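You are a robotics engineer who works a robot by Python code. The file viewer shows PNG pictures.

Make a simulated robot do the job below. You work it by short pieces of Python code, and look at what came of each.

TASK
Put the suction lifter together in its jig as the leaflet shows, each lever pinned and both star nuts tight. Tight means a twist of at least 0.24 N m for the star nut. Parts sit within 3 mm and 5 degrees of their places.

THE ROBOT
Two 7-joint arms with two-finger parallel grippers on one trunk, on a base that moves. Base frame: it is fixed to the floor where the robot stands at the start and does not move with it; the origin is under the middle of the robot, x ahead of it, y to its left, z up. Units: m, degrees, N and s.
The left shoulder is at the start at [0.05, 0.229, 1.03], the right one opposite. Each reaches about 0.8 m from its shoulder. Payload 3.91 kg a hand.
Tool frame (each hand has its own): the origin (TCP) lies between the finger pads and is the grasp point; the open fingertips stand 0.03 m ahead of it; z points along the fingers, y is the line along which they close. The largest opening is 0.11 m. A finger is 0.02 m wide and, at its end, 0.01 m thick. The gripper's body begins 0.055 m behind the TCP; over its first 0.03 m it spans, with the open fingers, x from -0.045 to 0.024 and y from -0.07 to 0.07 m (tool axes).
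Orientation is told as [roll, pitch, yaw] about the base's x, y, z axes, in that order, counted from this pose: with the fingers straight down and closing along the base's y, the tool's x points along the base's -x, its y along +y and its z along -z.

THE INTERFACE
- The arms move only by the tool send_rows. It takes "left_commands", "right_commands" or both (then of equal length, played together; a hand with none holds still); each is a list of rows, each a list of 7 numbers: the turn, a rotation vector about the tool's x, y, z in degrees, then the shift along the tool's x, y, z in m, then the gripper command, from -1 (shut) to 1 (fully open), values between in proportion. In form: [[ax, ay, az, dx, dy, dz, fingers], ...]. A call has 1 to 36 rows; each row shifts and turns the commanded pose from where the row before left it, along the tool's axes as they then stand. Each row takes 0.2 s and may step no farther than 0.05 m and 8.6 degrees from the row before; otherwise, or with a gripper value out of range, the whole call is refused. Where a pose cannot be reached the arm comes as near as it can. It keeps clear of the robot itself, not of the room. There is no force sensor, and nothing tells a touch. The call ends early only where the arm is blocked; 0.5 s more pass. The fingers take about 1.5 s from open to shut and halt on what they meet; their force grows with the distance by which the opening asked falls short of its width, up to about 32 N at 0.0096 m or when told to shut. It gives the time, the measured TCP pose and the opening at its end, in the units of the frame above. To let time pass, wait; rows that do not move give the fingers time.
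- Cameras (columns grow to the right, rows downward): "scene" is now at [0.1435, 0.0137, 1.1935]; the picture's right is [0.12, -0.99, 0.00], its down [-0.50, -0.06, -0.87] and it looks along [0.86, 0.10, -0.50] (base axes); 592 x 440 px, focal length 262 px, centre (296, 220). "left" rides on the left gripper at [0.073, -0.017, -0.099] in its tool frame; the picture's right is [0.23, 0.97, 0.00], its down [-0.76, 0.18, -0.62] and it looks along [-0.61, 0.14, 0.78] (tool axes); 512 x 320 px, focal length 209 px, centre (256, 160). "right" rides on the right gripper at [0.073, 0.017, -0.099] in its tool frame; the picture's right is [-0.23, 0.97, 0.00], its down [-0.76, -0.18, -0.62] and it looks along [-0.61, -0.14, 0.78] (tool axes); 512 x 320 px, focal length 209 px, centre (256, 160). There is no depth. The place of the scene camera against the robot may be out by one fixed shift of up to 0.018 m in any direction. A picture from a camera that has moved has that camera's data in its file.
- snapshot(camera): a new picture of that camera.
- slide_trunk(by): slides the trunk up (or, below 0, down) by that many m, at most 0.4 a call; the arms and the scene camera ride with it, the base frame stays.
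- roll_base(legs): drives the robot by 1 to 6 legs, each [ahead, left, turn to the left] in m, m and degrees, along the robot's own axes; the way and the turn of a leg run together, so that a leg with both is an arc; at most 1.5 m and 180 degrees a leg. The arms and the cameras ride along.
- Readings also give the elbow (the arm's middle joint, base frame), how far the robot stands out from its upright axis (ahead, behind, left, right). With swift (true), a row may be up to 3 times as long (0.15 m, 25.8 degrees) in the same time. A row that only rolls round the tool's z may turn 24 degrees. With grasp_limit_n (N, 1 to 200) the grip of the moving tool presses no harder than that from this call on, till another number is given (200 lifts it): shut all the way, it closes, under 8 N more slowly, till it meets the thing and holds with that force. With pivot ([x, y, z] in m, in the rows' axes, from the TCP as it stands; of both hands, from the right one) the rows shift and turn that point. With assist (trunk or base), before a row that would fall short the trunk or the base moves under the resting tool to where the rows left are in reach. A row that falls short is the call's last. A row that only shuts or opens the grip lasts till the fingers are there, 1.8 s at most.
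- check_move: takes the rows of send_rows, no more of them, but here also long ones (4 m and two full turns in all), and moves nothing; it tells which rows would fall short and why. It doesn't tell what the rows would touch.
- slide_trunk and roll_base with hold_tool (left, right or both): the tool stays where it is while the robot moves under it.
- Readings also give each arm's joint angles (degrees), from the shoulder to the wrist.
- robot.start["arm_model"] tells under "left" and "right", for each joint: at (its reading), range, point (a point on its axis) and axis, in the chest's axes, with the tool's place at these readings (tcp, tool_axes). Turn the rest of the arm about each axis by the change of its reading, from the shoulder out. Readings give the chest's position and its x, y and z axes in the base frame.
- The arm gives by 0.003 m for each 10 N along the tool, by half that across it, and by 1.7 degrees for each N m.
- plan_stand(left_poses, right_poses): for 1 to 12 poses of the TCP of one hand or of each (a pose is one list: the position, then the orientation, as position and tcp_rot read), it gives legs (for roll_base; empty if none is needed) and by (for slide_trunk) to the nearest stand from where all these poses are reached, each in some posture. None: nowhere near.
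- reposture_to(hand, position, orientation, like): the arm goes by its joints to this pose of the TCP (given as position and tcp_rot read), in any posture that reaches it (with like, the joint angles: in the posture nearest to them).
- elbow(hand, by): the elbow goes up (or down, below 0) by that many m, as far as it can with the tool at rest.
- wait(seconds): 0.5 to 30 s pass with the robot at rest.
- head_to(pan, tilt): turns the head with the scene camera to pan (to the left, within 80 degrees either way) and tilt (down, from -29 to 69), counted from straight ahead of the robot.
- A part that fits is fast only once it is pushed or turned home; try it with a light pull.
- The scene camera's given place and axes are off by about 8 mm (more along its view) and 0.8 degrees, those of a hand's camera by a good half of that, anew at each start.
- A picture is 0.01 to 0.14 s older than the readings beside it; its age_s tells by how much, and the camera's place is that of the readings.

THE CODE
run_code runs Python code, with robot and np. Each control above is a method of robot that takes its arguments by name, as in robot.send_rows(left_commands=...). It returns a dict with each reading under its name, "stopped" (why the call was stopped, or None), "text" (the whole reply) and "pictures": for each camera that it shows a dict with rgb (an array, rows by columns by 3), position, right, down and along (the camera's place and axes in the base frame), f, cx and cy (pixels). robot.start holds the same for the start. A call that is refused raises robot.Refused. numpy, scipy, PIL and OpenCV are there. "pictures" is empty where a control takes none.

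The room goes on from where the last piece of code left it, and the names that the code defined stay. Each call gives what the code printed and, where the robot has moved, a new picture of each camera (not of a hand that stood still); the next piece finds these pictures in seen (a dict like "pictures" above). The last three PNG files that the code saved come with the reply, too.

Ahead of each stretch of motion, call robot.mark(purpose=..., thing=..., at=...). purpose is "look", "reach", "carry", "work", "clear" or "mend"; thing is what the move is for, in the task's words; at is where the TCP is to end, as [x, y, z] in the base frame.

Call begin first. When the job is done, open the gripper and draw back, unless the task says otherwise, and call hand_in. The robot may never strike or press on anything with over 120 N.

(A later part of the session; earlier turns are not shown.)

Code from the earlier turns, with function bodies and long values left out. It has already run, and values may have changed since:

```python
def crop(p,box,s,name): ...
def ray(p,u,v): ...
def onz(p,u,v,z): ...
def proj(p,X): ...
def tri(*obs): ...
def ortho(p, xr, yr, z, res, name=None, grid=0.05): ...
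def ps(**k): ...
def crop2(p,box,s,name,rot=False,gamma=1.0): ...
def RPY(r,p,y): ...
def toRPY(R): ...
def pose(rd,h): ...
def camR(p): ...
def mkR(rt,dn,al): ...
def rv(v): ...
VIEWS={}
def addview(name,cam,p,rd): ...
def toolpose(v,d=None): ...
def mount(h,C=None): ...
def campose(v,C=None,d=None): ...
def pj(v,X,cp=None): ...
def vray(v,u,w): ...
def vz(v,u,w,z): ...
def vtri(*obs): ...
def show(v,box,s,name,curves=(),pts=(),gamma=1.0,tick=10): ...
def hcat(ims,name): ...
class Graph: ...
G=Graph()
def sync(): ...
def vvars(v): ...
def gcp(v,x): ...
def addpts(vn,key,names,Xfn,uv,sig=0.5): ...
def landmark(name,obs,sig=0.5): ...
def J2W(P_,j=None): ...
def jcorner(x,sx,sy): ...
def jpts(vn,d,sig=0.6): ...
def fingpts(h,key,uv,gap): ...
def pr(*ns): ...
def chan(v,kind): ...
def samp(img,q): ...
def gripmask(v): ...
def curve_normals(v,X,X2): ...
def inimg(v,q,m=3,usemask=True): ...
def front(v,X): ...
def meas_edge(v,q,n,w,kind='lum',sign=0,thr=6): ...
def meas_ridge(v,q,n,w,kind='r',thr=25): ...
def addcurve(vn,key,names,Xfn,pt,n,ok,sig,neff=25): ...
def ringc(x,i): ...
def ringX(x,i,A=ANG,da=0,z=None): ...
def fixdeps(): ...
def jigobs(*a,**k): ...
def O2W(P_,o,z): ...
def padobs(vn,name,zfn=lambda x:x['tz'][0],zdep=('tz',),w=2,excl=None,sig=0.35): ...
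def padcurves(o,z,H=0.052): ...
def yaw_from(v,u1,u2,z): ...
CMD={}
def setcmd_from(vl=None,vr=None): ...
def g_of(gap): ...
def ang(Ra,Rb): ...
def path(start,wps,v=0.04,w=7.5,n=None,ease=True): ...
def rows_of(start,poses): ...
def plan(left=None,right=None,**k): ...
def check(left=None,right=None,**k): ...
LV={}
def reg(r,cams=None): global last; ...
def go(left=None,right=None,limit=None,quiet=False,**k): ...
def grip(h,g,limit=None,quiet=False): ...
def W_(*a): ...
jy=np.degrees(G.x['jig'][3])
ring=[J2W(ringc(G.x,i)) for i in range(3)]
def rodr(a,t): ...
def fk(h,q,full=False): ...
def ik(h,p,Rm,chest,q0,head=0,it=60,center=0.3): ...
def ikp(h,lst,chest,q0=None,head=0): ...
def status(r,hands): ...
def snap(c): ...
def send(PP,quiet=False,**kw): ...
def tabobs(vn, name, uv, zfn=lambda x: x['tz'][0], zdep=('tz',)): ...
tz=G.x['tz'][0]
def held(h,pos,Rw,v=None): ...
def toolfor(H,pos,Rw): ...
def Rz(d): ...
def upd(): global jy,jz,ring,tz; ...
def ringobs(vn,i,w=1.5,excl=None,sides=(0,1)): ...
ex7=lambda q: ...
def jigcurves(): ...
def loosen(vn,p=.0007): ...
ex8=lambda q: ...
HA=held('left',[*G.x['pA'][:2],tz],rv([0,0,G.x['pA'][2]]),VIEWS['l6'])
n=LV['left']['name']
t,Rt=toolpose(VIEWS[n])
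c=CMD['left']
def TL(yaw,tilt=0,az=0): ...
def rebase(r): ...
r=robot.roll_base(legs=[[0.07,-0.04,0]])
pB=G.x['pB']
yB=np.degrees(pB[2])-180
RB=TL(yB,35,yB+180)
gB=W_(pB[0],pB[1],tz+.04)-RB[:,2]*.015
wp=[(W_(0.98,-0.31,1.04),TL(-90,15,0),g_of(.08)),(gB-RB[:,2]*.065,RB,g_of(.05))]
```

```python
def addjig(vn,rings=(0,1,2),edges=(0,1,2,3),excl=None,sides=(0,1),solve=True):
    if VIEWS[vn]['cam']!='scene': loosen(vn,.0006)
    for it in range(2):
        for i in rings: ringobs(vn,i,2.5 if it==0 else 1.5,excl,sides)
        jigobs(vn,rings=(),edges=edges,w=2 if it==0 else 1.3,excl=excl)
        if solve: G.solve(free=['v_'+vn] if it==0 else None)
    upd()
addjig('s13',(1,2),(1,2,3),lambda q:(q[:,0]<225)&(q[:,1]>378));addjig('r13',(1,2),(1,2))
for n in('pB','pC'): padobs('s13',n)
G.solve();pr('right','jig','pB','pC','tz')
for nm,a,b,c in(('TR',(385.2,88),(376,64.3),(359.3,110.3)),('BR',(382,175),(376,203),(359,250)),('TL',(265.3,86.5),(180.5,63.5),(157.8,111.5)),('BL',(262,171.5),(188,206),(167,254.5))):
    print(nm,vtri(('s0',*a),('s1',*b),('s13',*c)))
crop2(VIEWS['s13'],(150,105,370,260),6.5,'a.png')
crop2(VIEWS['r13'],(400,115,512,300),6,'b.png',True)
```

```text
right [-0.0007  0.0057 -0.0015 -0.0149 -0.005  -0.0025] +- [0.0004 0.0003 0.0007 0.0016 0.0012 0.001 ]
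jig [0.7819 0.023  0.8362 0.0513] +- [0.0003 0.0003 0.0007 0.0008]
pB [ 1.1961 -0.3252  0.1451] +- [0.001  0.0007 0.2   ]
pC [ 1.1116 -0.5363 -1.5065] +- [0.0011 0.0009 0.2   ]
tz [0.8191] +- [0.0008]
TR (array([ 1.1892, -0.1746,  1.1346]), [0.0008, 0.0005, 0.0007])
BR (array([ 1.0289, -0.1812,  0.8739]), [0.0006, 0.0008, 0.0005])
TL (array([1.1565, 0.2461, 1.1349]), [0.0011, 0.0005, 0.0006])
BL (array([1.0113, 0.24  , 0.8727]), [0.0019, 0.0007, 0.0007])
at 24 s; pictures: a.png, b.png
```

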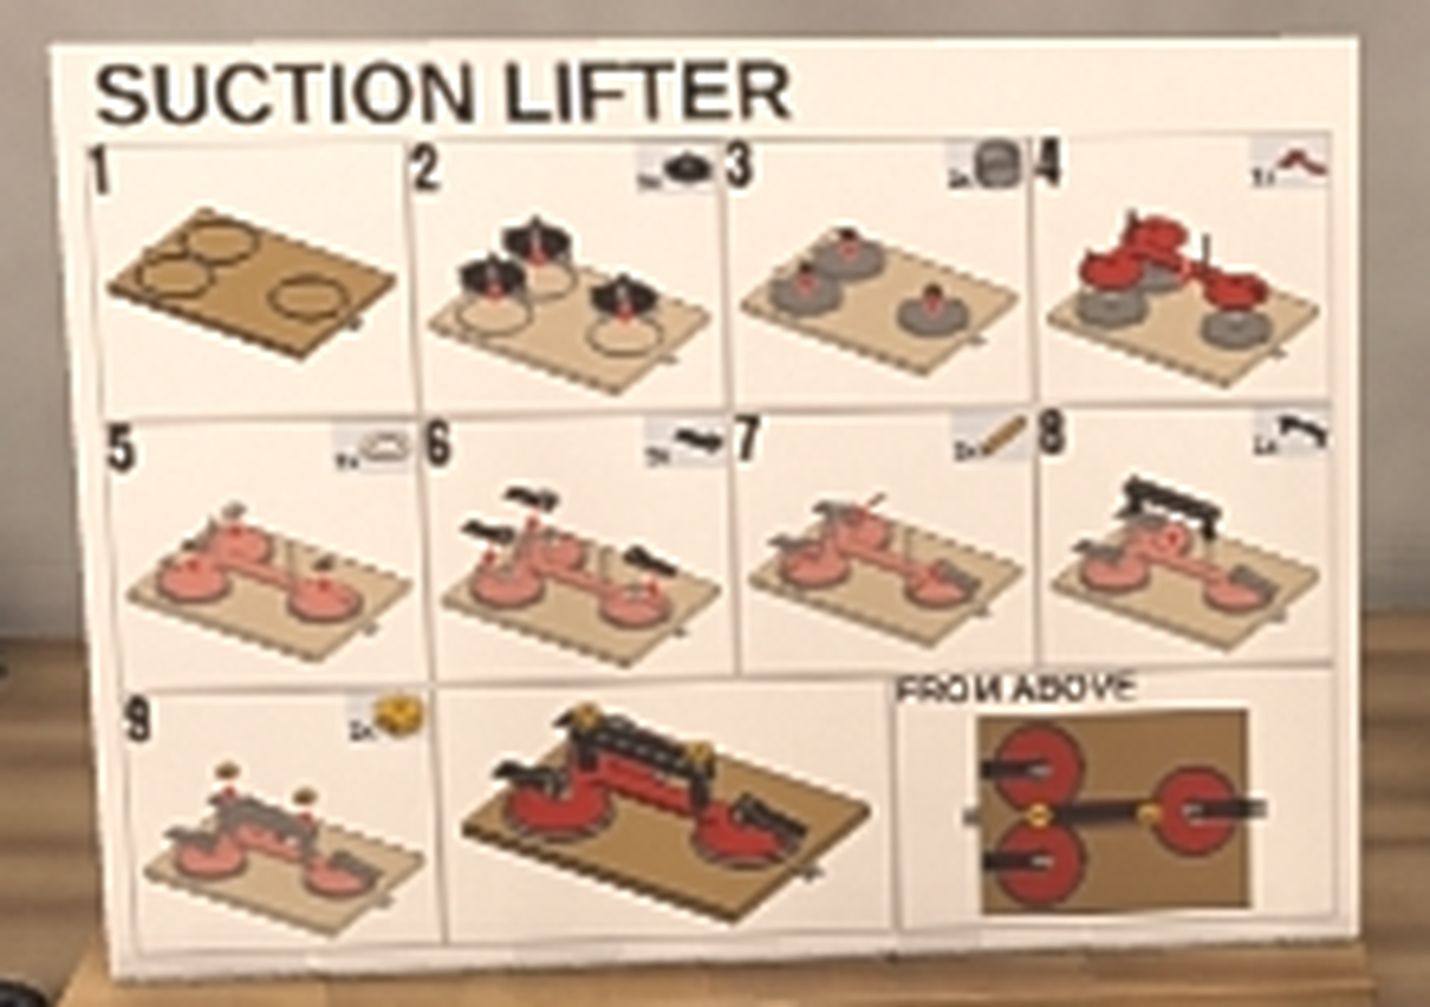

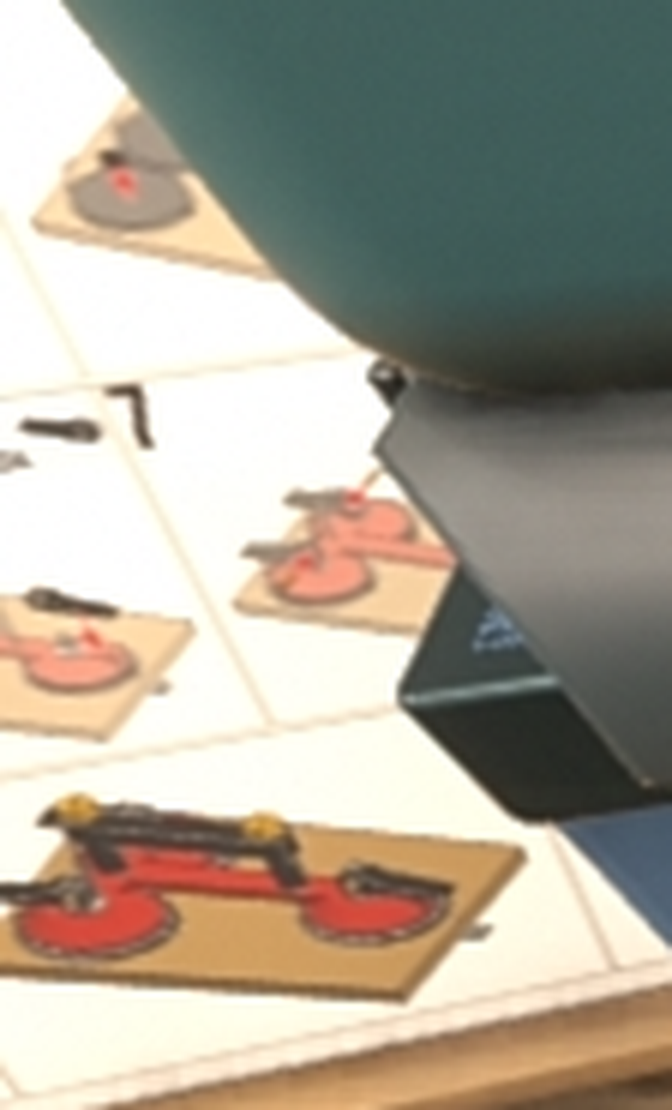

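```python
pB=G.x['pB'];gB=W_(pB[0],pB[1],tz+.04)-RB[:,2]*.015
wp=[(W_(0.97,-0.33,1.04),TL(-90,15,0),g_of(.08)),(gB-RB[:,2]*.055,RB,g_of(.05))]
r=go(right=wp,w=8.2)
show(LV['right'],(150,0,370,200),6,'a.png',padcurves(G.x['pB'],tz),gamma=.6)
```

```text
right pos [ 1.156 -0.331  0.917] rpy [  -0.1   34.8 -171.6] gap 0.0509 | off cmd mm [-0.3 -0.   0.5] deg [0.03 0.2  0.13] 
   joints [88.2, 36.4, -95.3, 57.6, -97.1, 50.0, 16.5] elbow [0.7625, -0.4398, 1.1057]
t 28.8 stopped None chest [0.4516, -0.0402, 1.1157] views ['s14', 'r14']
at 29 s; pictures: scene, right, a.png
```

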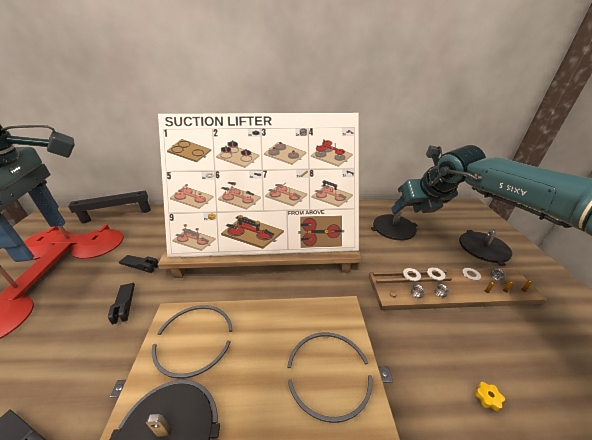

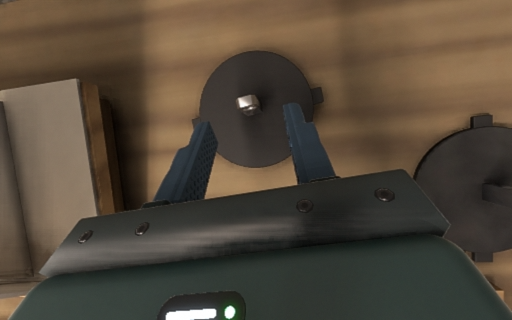

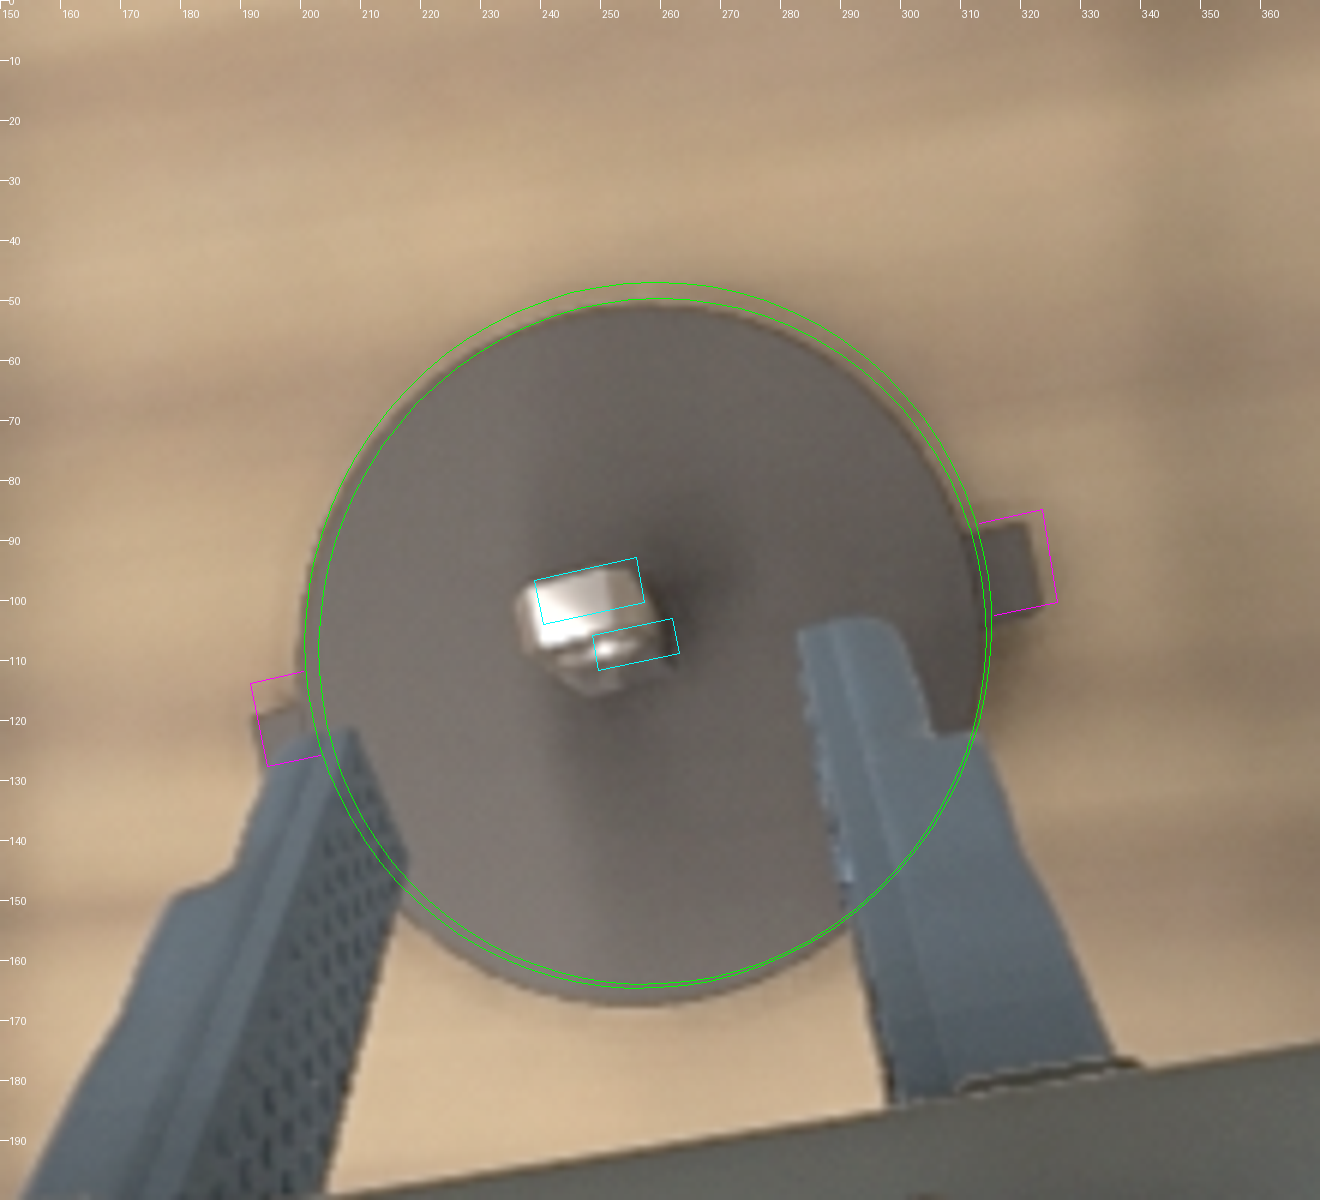

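```python
loosen('r14',.0006)
for it in range(2):
    padobs('r14','pB',w=5 if it==0 else 1.5,excl=lambda q:(q[:,1]>100)&((abs(q[:,0]-205)<15)&(q[:,1]<155)|(abs(q[:,0]-305)<16)&(q[:,1]>115)))
    padobs('r14','pC',w=7 if it==0 else 1.5,excl=lambda q:(q[:,1]>170)&(q[:,0]<470))
    tabobs('r14','pB',[(321.3,86.5),(324,101.7),(191.5,119)])
    G.solve()
G.report('r14');pr('right','scene','shift','jig','pB','pC','tz','padd','v_r14');upd();print(np.degrees(G.x['pB'][2]))
hcat([show('r14',(180,40,340,180),5,None,padcurves(G.x['pB'],tz),gamma=.6),show('r14',(400,100,512,280),5,None,padcurves(G.x['pC'],tz),gamma=.6)],'a.png')
```

```text
('r14', 'pB') 57 rms 0.26 med -0.04
('r14', 'pC') 13 rms 0.35 med 0.02
('r14', 'tabpB') 6 rms 0.95 med 0.64
right [-0.0009  0.0057 -0.0012 -0.0138 -0.0047 -0.0022] +- [0.0004 0.0003 0.0007 0.0015 0.0011 0.0009]
scene [ 0.0001  0.0015 -0.0112  0.0024  0.0064 -0.0065] +- [0.0045 0.0019 0.0019 0.0009 0.001  0.0009]
shift [ 0.0062  0.0043 -0.0093] +- [0.0019 0.0045 0.002 ]
jig [0.7817 0.0231 0.8361 0.0506] +- [0.0003 0.0002 0.0007 0.0007]
pB [ 1.1937 -0.3243  0.1816] +- [0.0006 0.0005 0.0048]
pC [ 1.1093 -0.5344 -1.5065] +- [0.0006 0.0006 0.2   ]
tz [0.8195] +- [0.0007]
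padd [0.0587 0.0061 0.0076 0.0102] +- [0.0001 0.0002 0.0002 0.0002]
v_r14 [ 0.0006 -0.0004 -0.0002 -0.0005 -0.0002  0.0004] +- [0.0005 0.0005 0.0004 0.0012 0.0012 0.0011]
10.402482374808004
at 29 s; pictures: a.png
```

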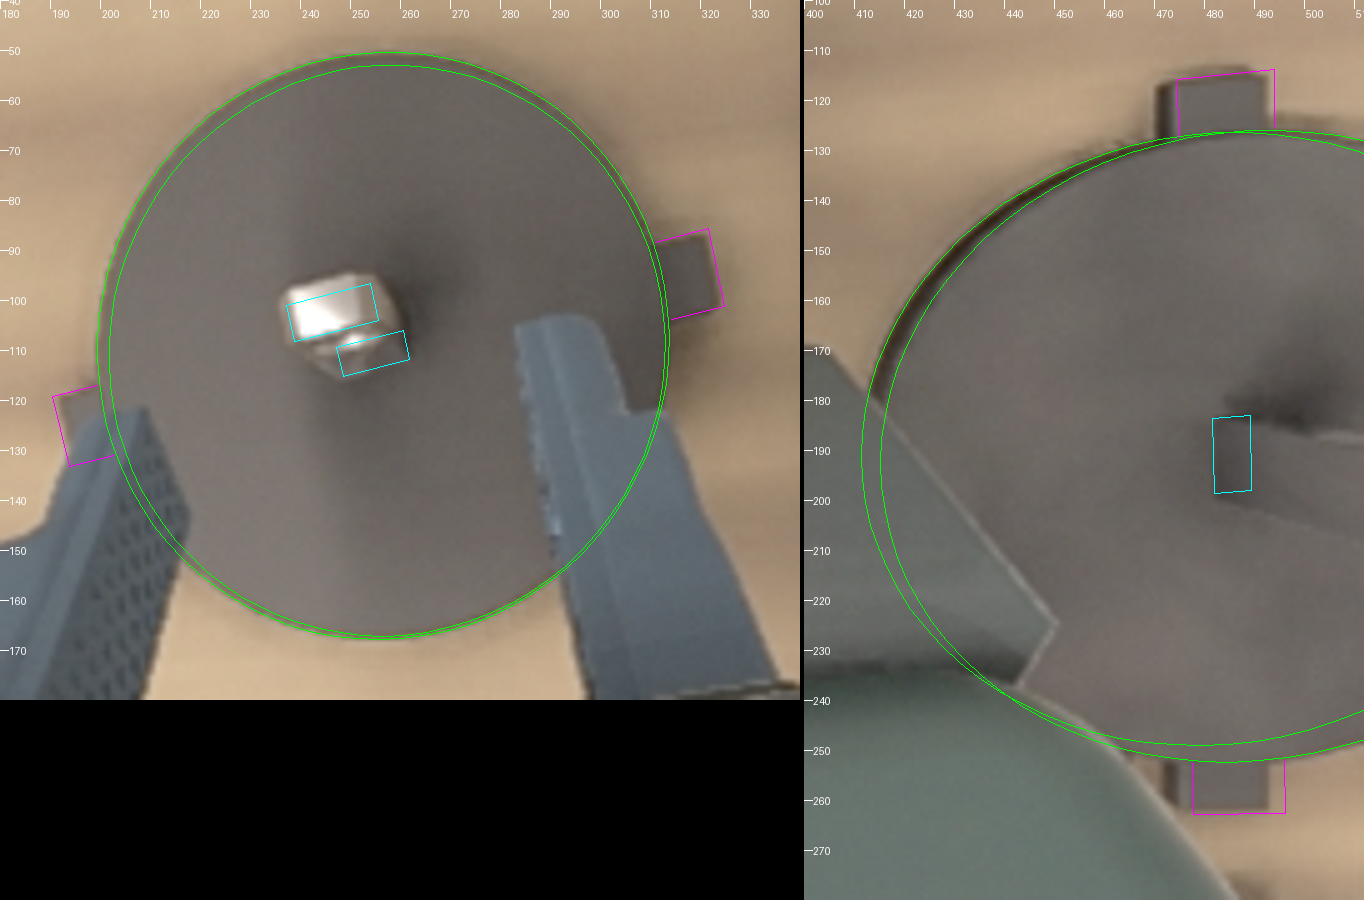

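```python
pB=G.x['pB'].copy();yB=np.degrees(pB[2])-180
RB=TL(yB,35,yB+180);gB=W_(pB[0],pB[1],tz+.037)-RB[:,2]*.015
go(right=[(gB,RB,g_of(.034))],v=0.025,quiet=True)
r=grip('right',-1)
show(LV['right'],(150,0,370,200),6,'a.png',padcurves(G.x['pB'],tz),gamma=.6)
```

```text
right pos [ 1.1853 -0.3253  0.8696] rpy [  -0.3   35.  -169.6] gap 0.0159 | off cmd mm [0.1 0.5 0.8] deg [0.21 0.05 0.11] 
   joints [81.8, 26.8, -92.0, 39.1, -91.6, 45.8, 2.6] elbow [0.7838, -0.3926, 1.0731]
t 31.1 stopped None chest [0.4515, -0.0401, 1.1157] views ['s16', 'r16']
at 31 s; pictures: scene, right, a.png
```

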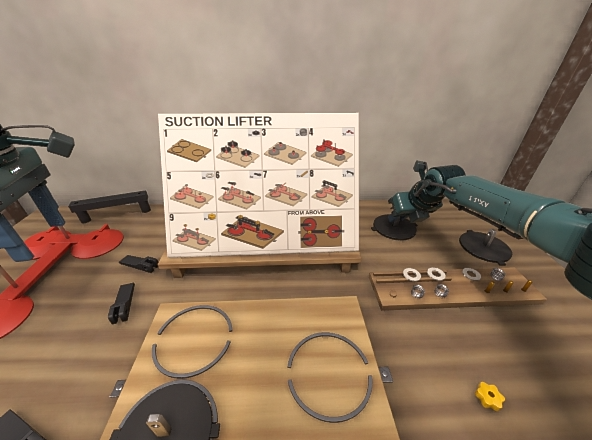

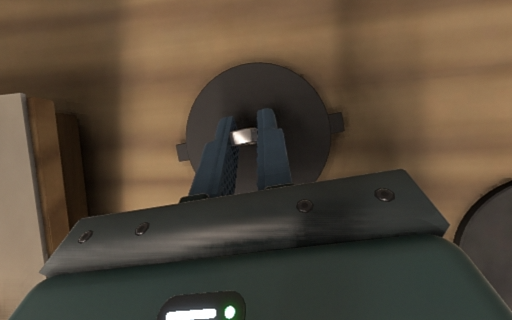

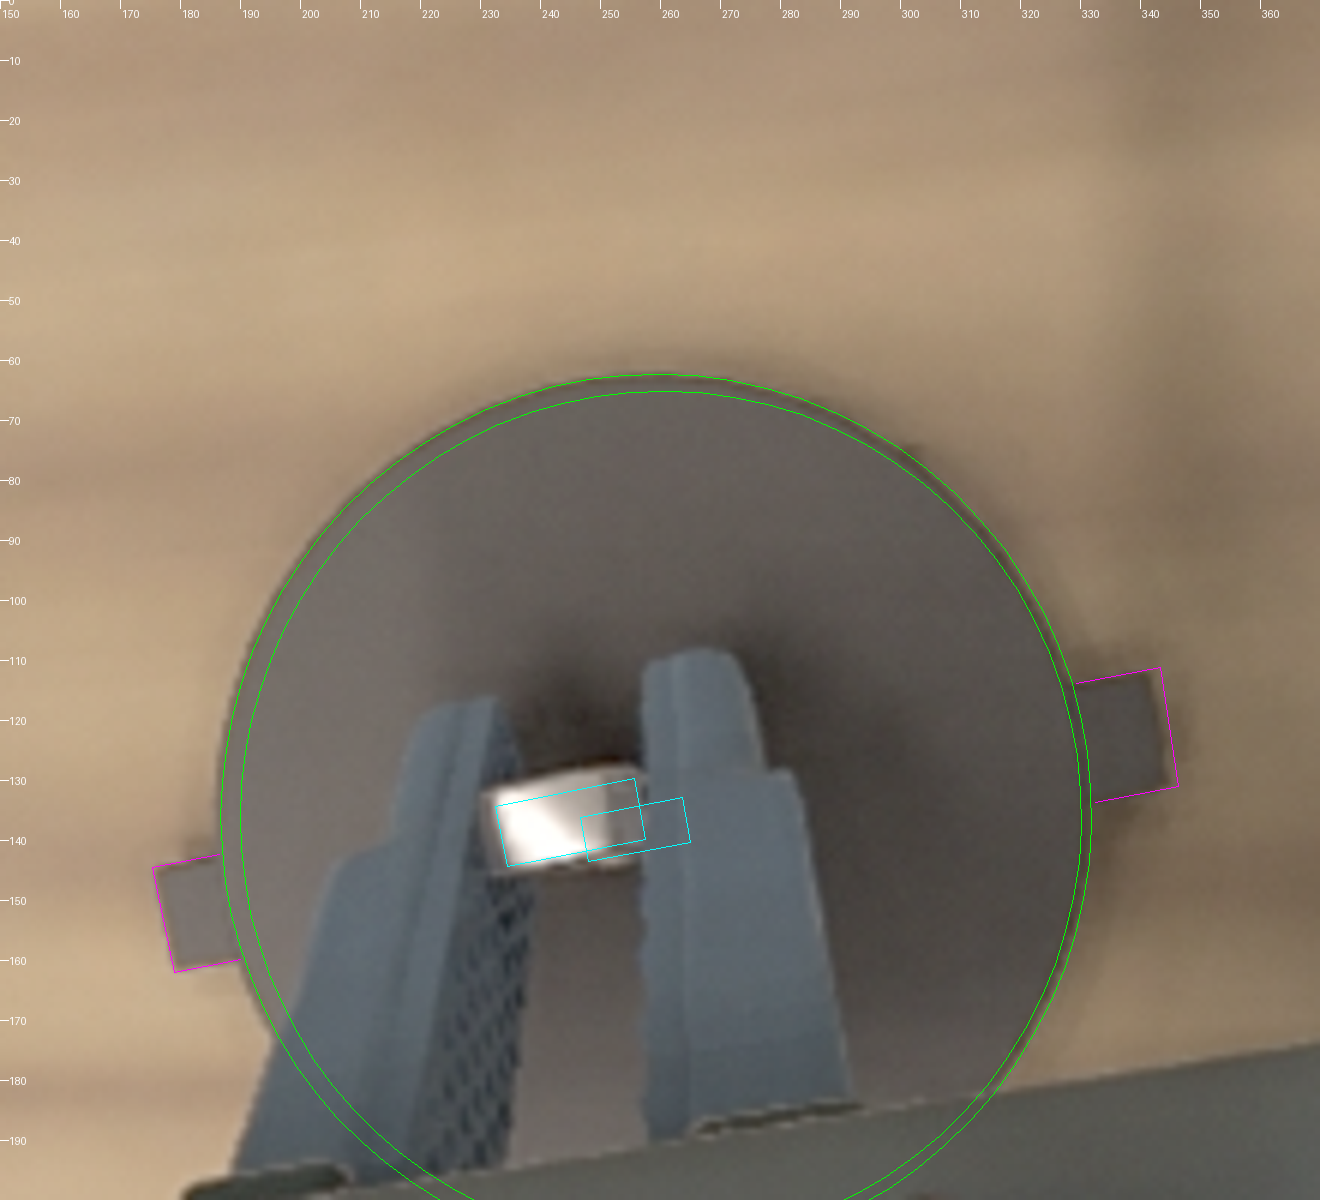

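```python
def fitpad(vn,name,init,tabs,excl,zfn=None):
    G.var(name,init,[.01,.01,.1]);loosen(vn,.0006)
    for it in range(2):
        padobs(vn,name,w=2.5 if it==0 else 1.5,excl=excl)
        tabobs(vn,name,tabs);G.solve(free=[name])
    print(name,G.x[name],np.degrees(G.x[name][2]))
fitpad('r16','pB2',pB,[(341.5,111.7),(344.8,131),(175.5,144.3),(179,162)],lambda q:q[:,1]>168)
HB=held('right',[*G.x['pB2'][:2],tz],rv([0,0,G.x['pB2'][2]]));zB=toolpose(LV['right'])[0][2]
p,Rt=toolfor(HB,[*ring[1][:2],tz+.018+.012],Rz(jy));print(p,toRPY(Rt))
c=CMD['right']
wp=[(c[0]+[-.01,0,.045],None,None,.025),(W_(1.07,-.32,.955),None,None),(W_(0.87,-.25,.96),Rt,None),(W_(0.84,0.05,.955),None,None),(p+[0,-.008,.025],None,None),(p,None,None,.02)]
check(right=wp)
```

```text
pB2 [ 1.1938 -0.3236  0.1825] 10.456493604225221
[0.8345 0.1363 0.8996] [  -0.2671   34.9884 -177.2027]
23 rows: every row is in reach
at 31 s; pictures: scene
```

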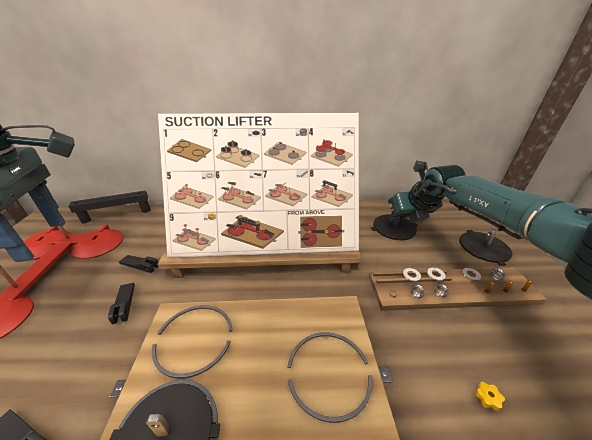

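```python
robot.mark(purpose='carry',thing='second suction pad',at=list(p-[0,0,.012]))
r=go(right=wp)
v=LV['right'];t,Rt=toolpose(v);c=t+Rt@HB[0];Rw=Rt@HB[1]
show(v,(100,0,400,220),5,'a.png',jigcurves()+padcurves([c[0],c[1],np.arctan2(Rw[1,0],Rw[0,0])],c[2]),gamma=.7)
```

```text
right pos [0.8341 0.1362 0.9014] rpy [  -0.2   35.  -177. ] gap 0.0 | off cmd mm [-0.4 -0.1  1.7] deg [-0.05  0.01  0.14] 
   joints [90.0, -17.1, -100.3, 89.7, -123.8, 89.1, 107.2] elbow [0.7894, -0.1595, 1.1096]
t 36.2 stopped None chest [0.4516, -0.0402, 1.1157] views ['s17', 'r17']
at 36 s; pictures: scene, right, a.png
```

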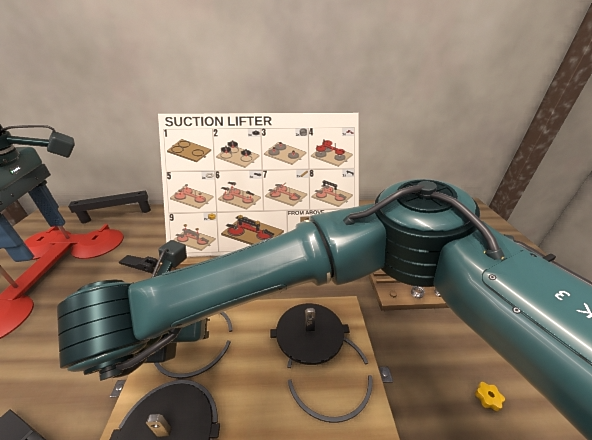

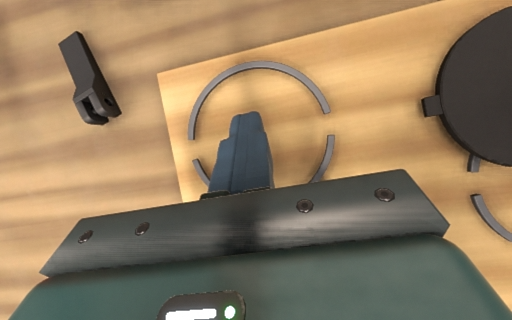

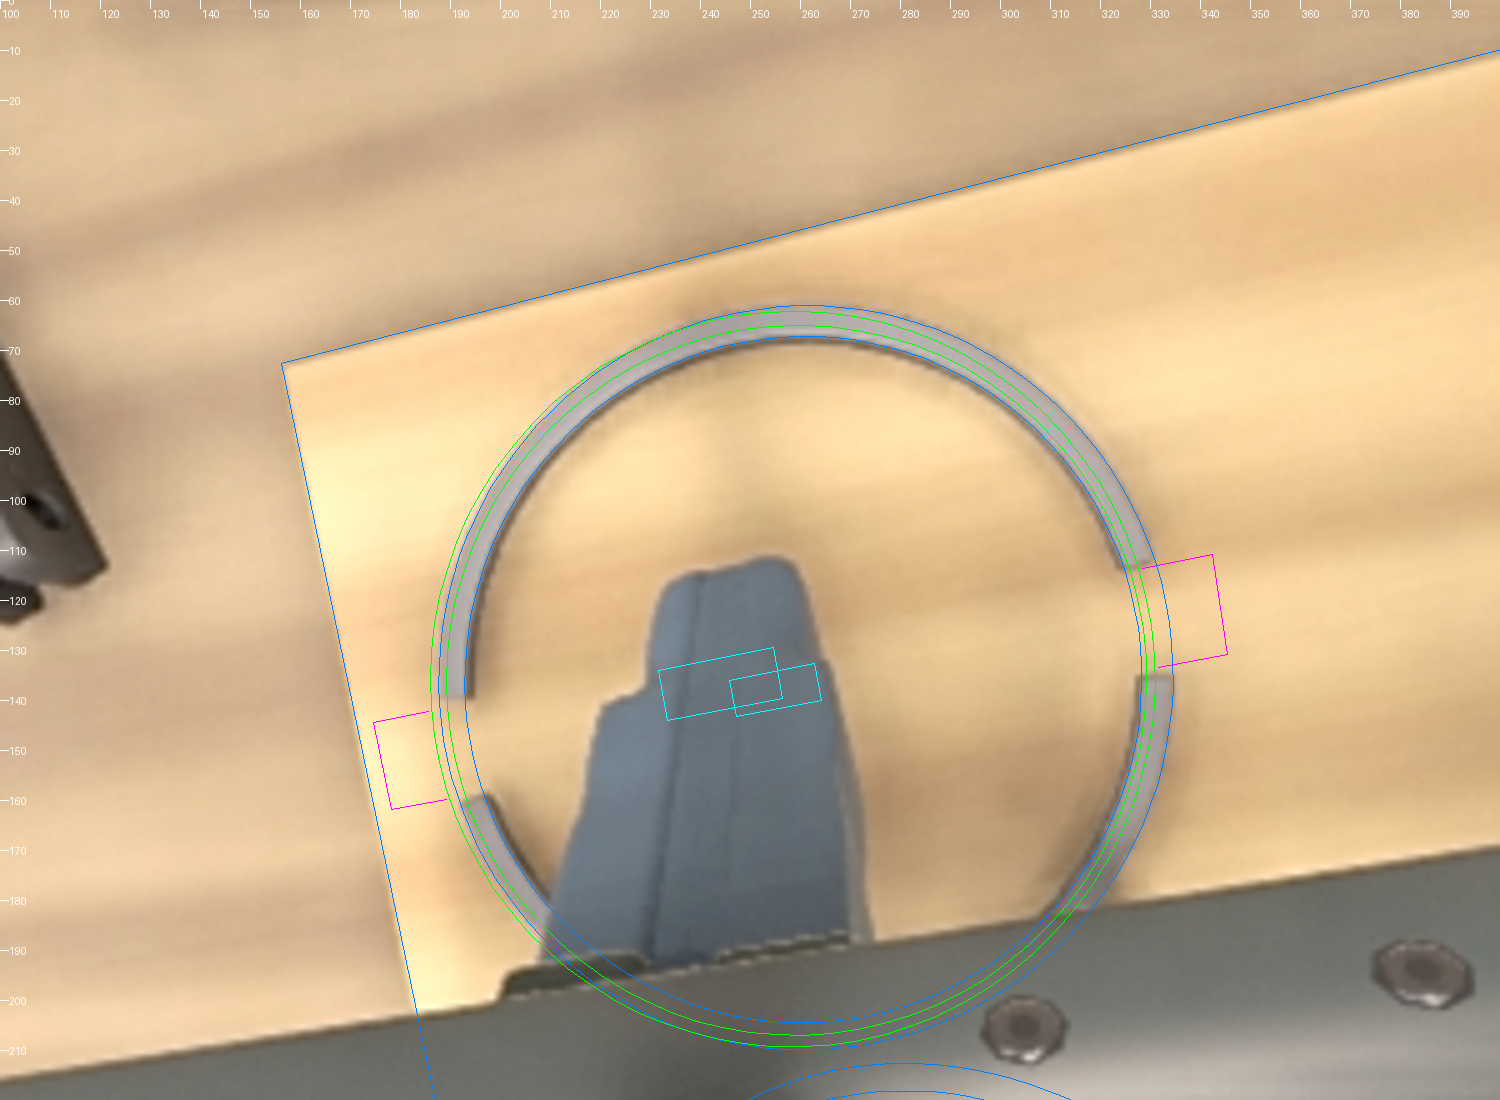

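```python
addjig('r17',(1,),(2,3),lambda q:(abs(q[:,0]-243)<36)&(q[:,1]>105)|(q[:,0]>415))
pr('right','jig','v_r17')
hcat([show('s17',(265,290,385,430),7,None,jigcurves(),gamma=.6),show('r17',(400,0,512,200),5,None,jigcurves(),gamma=.6)],'a.png')
hcat([show('s13',(350,200,560,320),3.5,None),show('s17',(350,200,560,320),3.5,None)],'b.png')
print(vz(VIEWS['s17'],310,333,jz+.009),vz(VIEWS['s17'],272.5,332.5,jz+.006),vz(VIEWS['s17'],347,328.5,jz+.006))
```

```text
right [-0.0017  0.0053 -0.0011 -0.0106 -0.0038 -0.0029] +- [0.0004 0.0003 0.0007 0.0014 0.001  0.0009]
jig [0.7816 0.0233 0.8357 0.0503] +- [0.0003 0.0002 0.0007 0.0007]
v_r17 [-0.0002  0.0001  0.0002 -0.0012 -0.0012  0.002 ] +- [0.0003 0.0003 0.0003 0.0011 0.0012 0.0009]
[ 0.8483 -0.0646  0.8446] [0.8509 0.0008 0.8416] [ 0.859  -0.131   0.8416]
at 36 s; pictures: a.png, b.png
```

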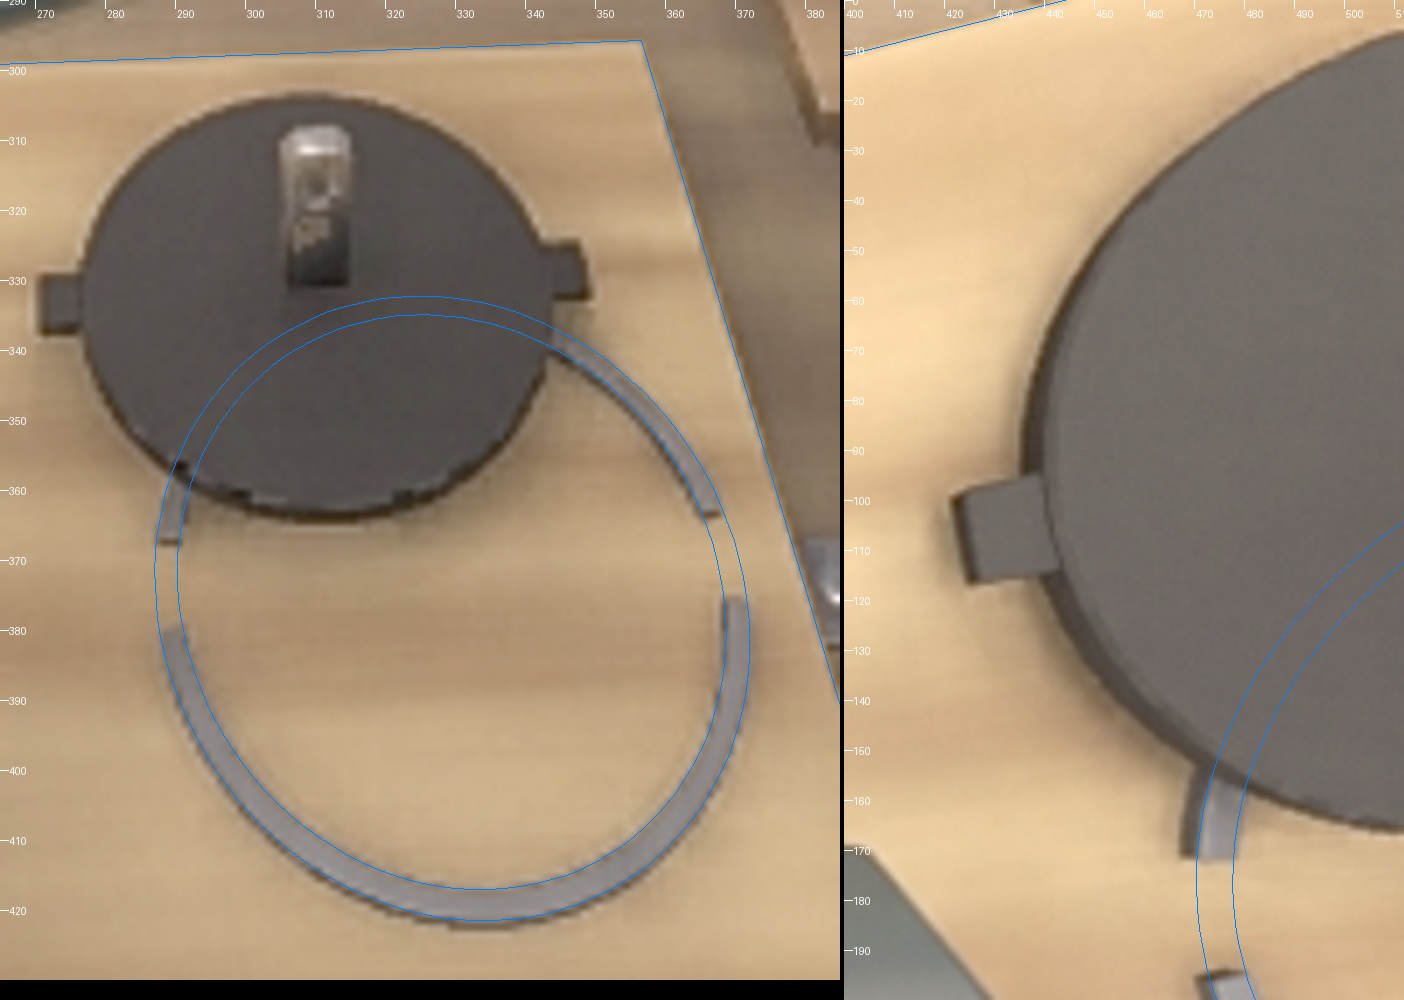

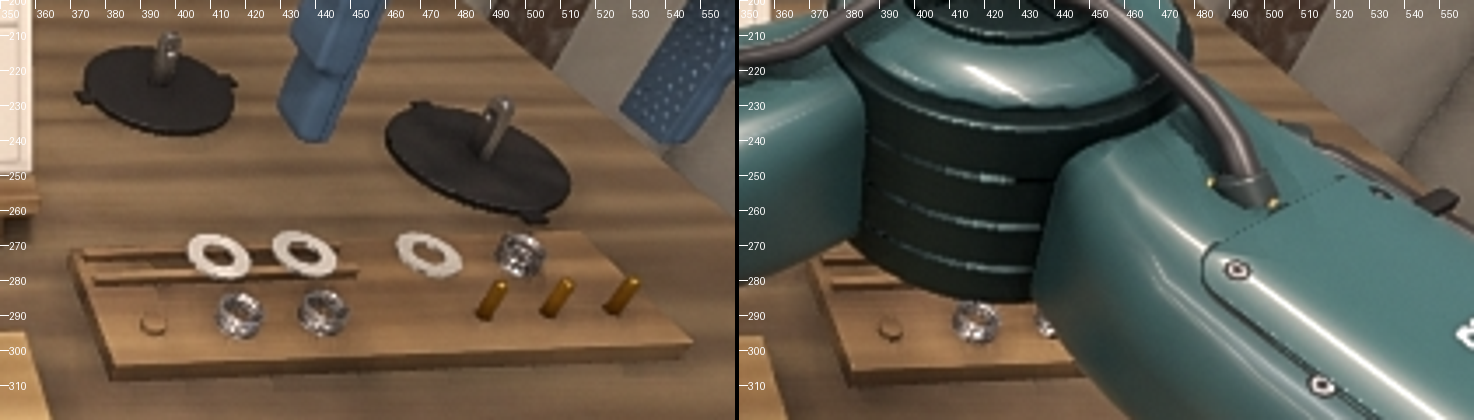

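```python
def OR(o): return rv([o[3],o[4],0])@rv([0,0,o[5]])
def OX(P_,o): return np.asarray(P_,float)@OR(o).T+o[:3]
def cylobs(vn,key,name,cen,rfn,z0fn,z1fn,deps,A,w=2,kind='r',sign=1,thr=10,excl=None,sig=0.35,mask=False,inner=False,neff=20):
    """outline of an upright cylinder in the frame of the 6-dof thing `name`"""
    v=VIEWS[vn];t,_=campose(v);o=G.x[name]
    cf=cen if callable(cen) else (lambda x:np.array(cen,float))
    U=np.stack([np.cos(A),np.sin(A),A*0],1);tl=OR(o).T@(t-o[:3]);sg=-1 if inner else 1
    top=((tl-cf(G.x)-U*rfn(G.x))*U).sum(1)*sg<0
    def fn(x,da=0,dr=0):
        r_=rfn(x)+dr
        return OX(cf(x)+np.stack([r_*np.cos(A+da),r_*np.sin(A+da),np.where(top,z1fn(x),z0fn(x))],1),x[name])
    X=fn(G.x);q,n=curve_normals(v,X,fn(G.x,.01));n=n*np.sign(((pj(v,fn(G.x,dr=sg*.001))-q)*n).sum(1))[:,None]
    pt,ok=meas_edge(v,q,n,w,kind,sign,thr);ok&=inimg(v,q,3,mask)&front(v,X)
    if excl: ok&=~excl(q)
    addcurve(vn,key,[name]+list(deps),fn,pt,n,ok,sig,neff)
PA=np.radians([a for a in np.arange(0,360,4.) if abs(abs(a-180)-90)>11])
def pad6(vn,name,w=2,excl=None,**k): cylobs(vn,name,name,[0,0,0],lambda x:x['padd'][0],lambda x:0,lambda x:x['padd'][1]-.0005,['padd'],PA,w,excl=excl,**k)
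def tab6(vn,name,uv):
    cs=[(a,b) for a in(1,-1) for b in(1,-1)]
    f=lambda x,ks:OX([[a*x['padd'][2],b*(x['padd'][0]+x['padd'][3]),0.002] for a,b in ks],x[name])
    q=pj(VIEWS[vn],f(G.x,cs));ks=[cs[np.linalg.norm(q-u,axis=1).argmin()] for u in np.array(uv)]
    addpts(vn,'tab'+name,[name,'padd'],lambda x:f(x,ks),uv,0.6)
def circ(r_,z=0,c=(0,0),n=60):
    A=np.linspace(0,2*np.pi,n);return np.stack([c[0]+r_*np.cos(A),c[1]+r_*np.sin(A),A*0+z],1)
def rect(a,b,z,c=(0,0)): return np.array([[a,b,z],[a,-b,z],[-a,-b,z],[-a,b,z],[a,b,z]])+[c[0],c[1],0]
STEM=dict(H=0.056,hole=0.046)
def padc6(o):
    r_,th,tw,tl=G.x['padd'];C=[(OX(circ(r_,z),o),0) for z in(0,th)]
    for s_ in(1,-1): C.append((OX([[-tw,s_*r_,.003],[-tw,s_*(r_+tl),.003],[tw,s_*(r_+tl),.003],[tw,s_*r_,.003]],o),1))
    return C+[(OX(rect(.004,.008,z),o),2) for z in(th,STEM['H'])]
G.var('pB3',[.853,-.065,jz+.004,0,.07,.06],[.01,.01,.002,.1,.1,.1]);vvars(VIEWS['s17'])
addjig('s17',(2,),(1,2),lambda q:(np.linalg.norm(q-[310,333],axis=1)<42)|(q[:,0]<240))
for it in range(3):
    pad6('s17','pB3',w=3 if it==0 else 1.5,excl=lambda q:(np.linalg.norm(q-[289,357],axis=1)<5)|(np.linalg.norm(q-[343,338],axis=1)<5))
    pad6('r17','pB3',w=6 if it==0 else 2,excl=lambda q:(np.linalg.norm(q-[475,156],axis=1)<10))
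    tab6('s17','pB3',[(270.3,329),(270.3,337.6),(347,324.5),(348.8,332.6)]);tab6('r17','pB3',[(421.8,98.5),(425,116.8)])
    G.solve(free=['pB3','v_s17'])
o=G.x['pB3'];print(o[:3],np.degrees(o[3:]));G.report('pB3')
hcat([show('s17',(265,290,385,430),7,None,padc6(o),gamma=.6),show('r17',(400,0,512,200),5,None,padc6(o),gamma=.6)],'a.png')
```

```text
[ 0.8532 -0.0644  0.8408] [-0.7686  3.3443  3.5982]
('s17', 'pB3') 71 rms 0.29 med -0.01
('r17', 'pB3') 29 rms 0.40 med -0.00
('s17', 'tabpB3') 8 rms 0.87 med 0.60
('r17', 'tabpB3') 4 rms 0.59 med -0.28
at 36 s; pictures: a.png
```

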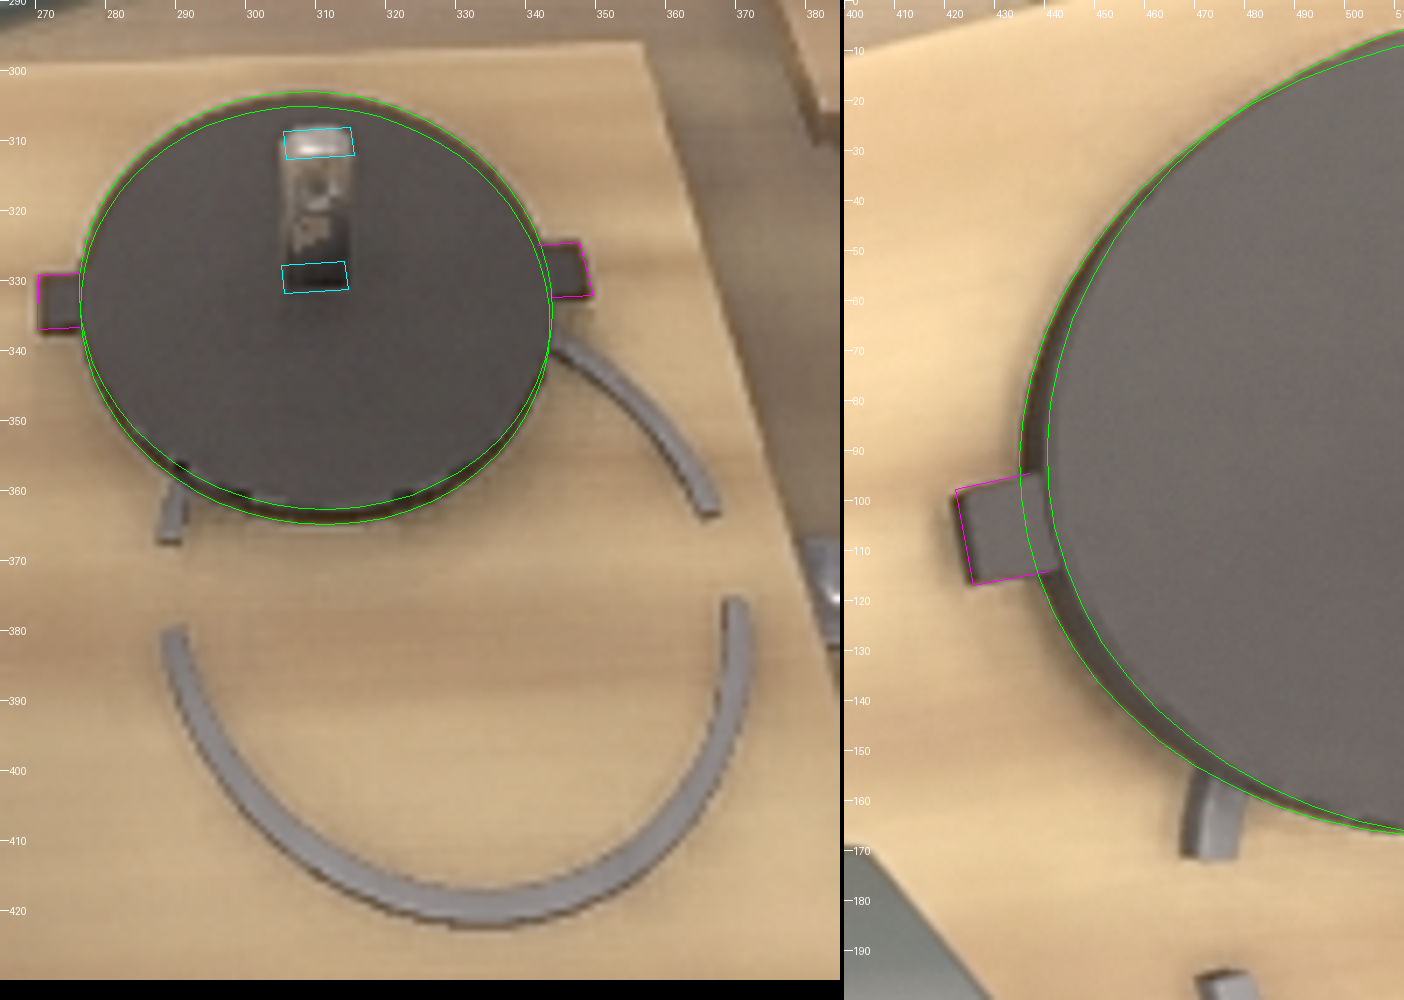

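```python
Rg=OR(o)@RPY(0,0,-90);gp=OX([0,0,.052],o)
c=CMD['right']
wp=[(c[0]+[0,-.03,.045],TL(-165,30,0),g_of(.015)),(gp+[0,.03,.065],None if 0 else TL(-100,4,0),g_of(.04)),(gp-Rg[:,2]*.045,Rg,g_of(.04),.02)]
check(right=wp+[(gp,None,None)])
robot.mark(purpose='mend',thing='second suction pad',at=list(gp))
r=go(right=wp)
show(LV['right'],(150,0,370,200),6,'a.png',padc6(o),gamma=.6)
```

```text
16 rows: every row is in reach
right pos [ 0.8584 -0.0625  0.9388] rpy [ -3.6  -0.6 -86.2] gap 0.0399 | off cmd mm [-0.4  0.6  1.2] deg [-0.07  0.24  0.13] 
   joints [92.2, 19.5, -90.1, 99.8, -84.5, 91.7, -13.4] elbow [0.7951, -0.3533, 1.1254]
t 39.6 stopped None chest [0.4516, -0.0401, 1.1157] views ['s18', 'r18']
at 40 s; pictures: scene, right, a.png
```

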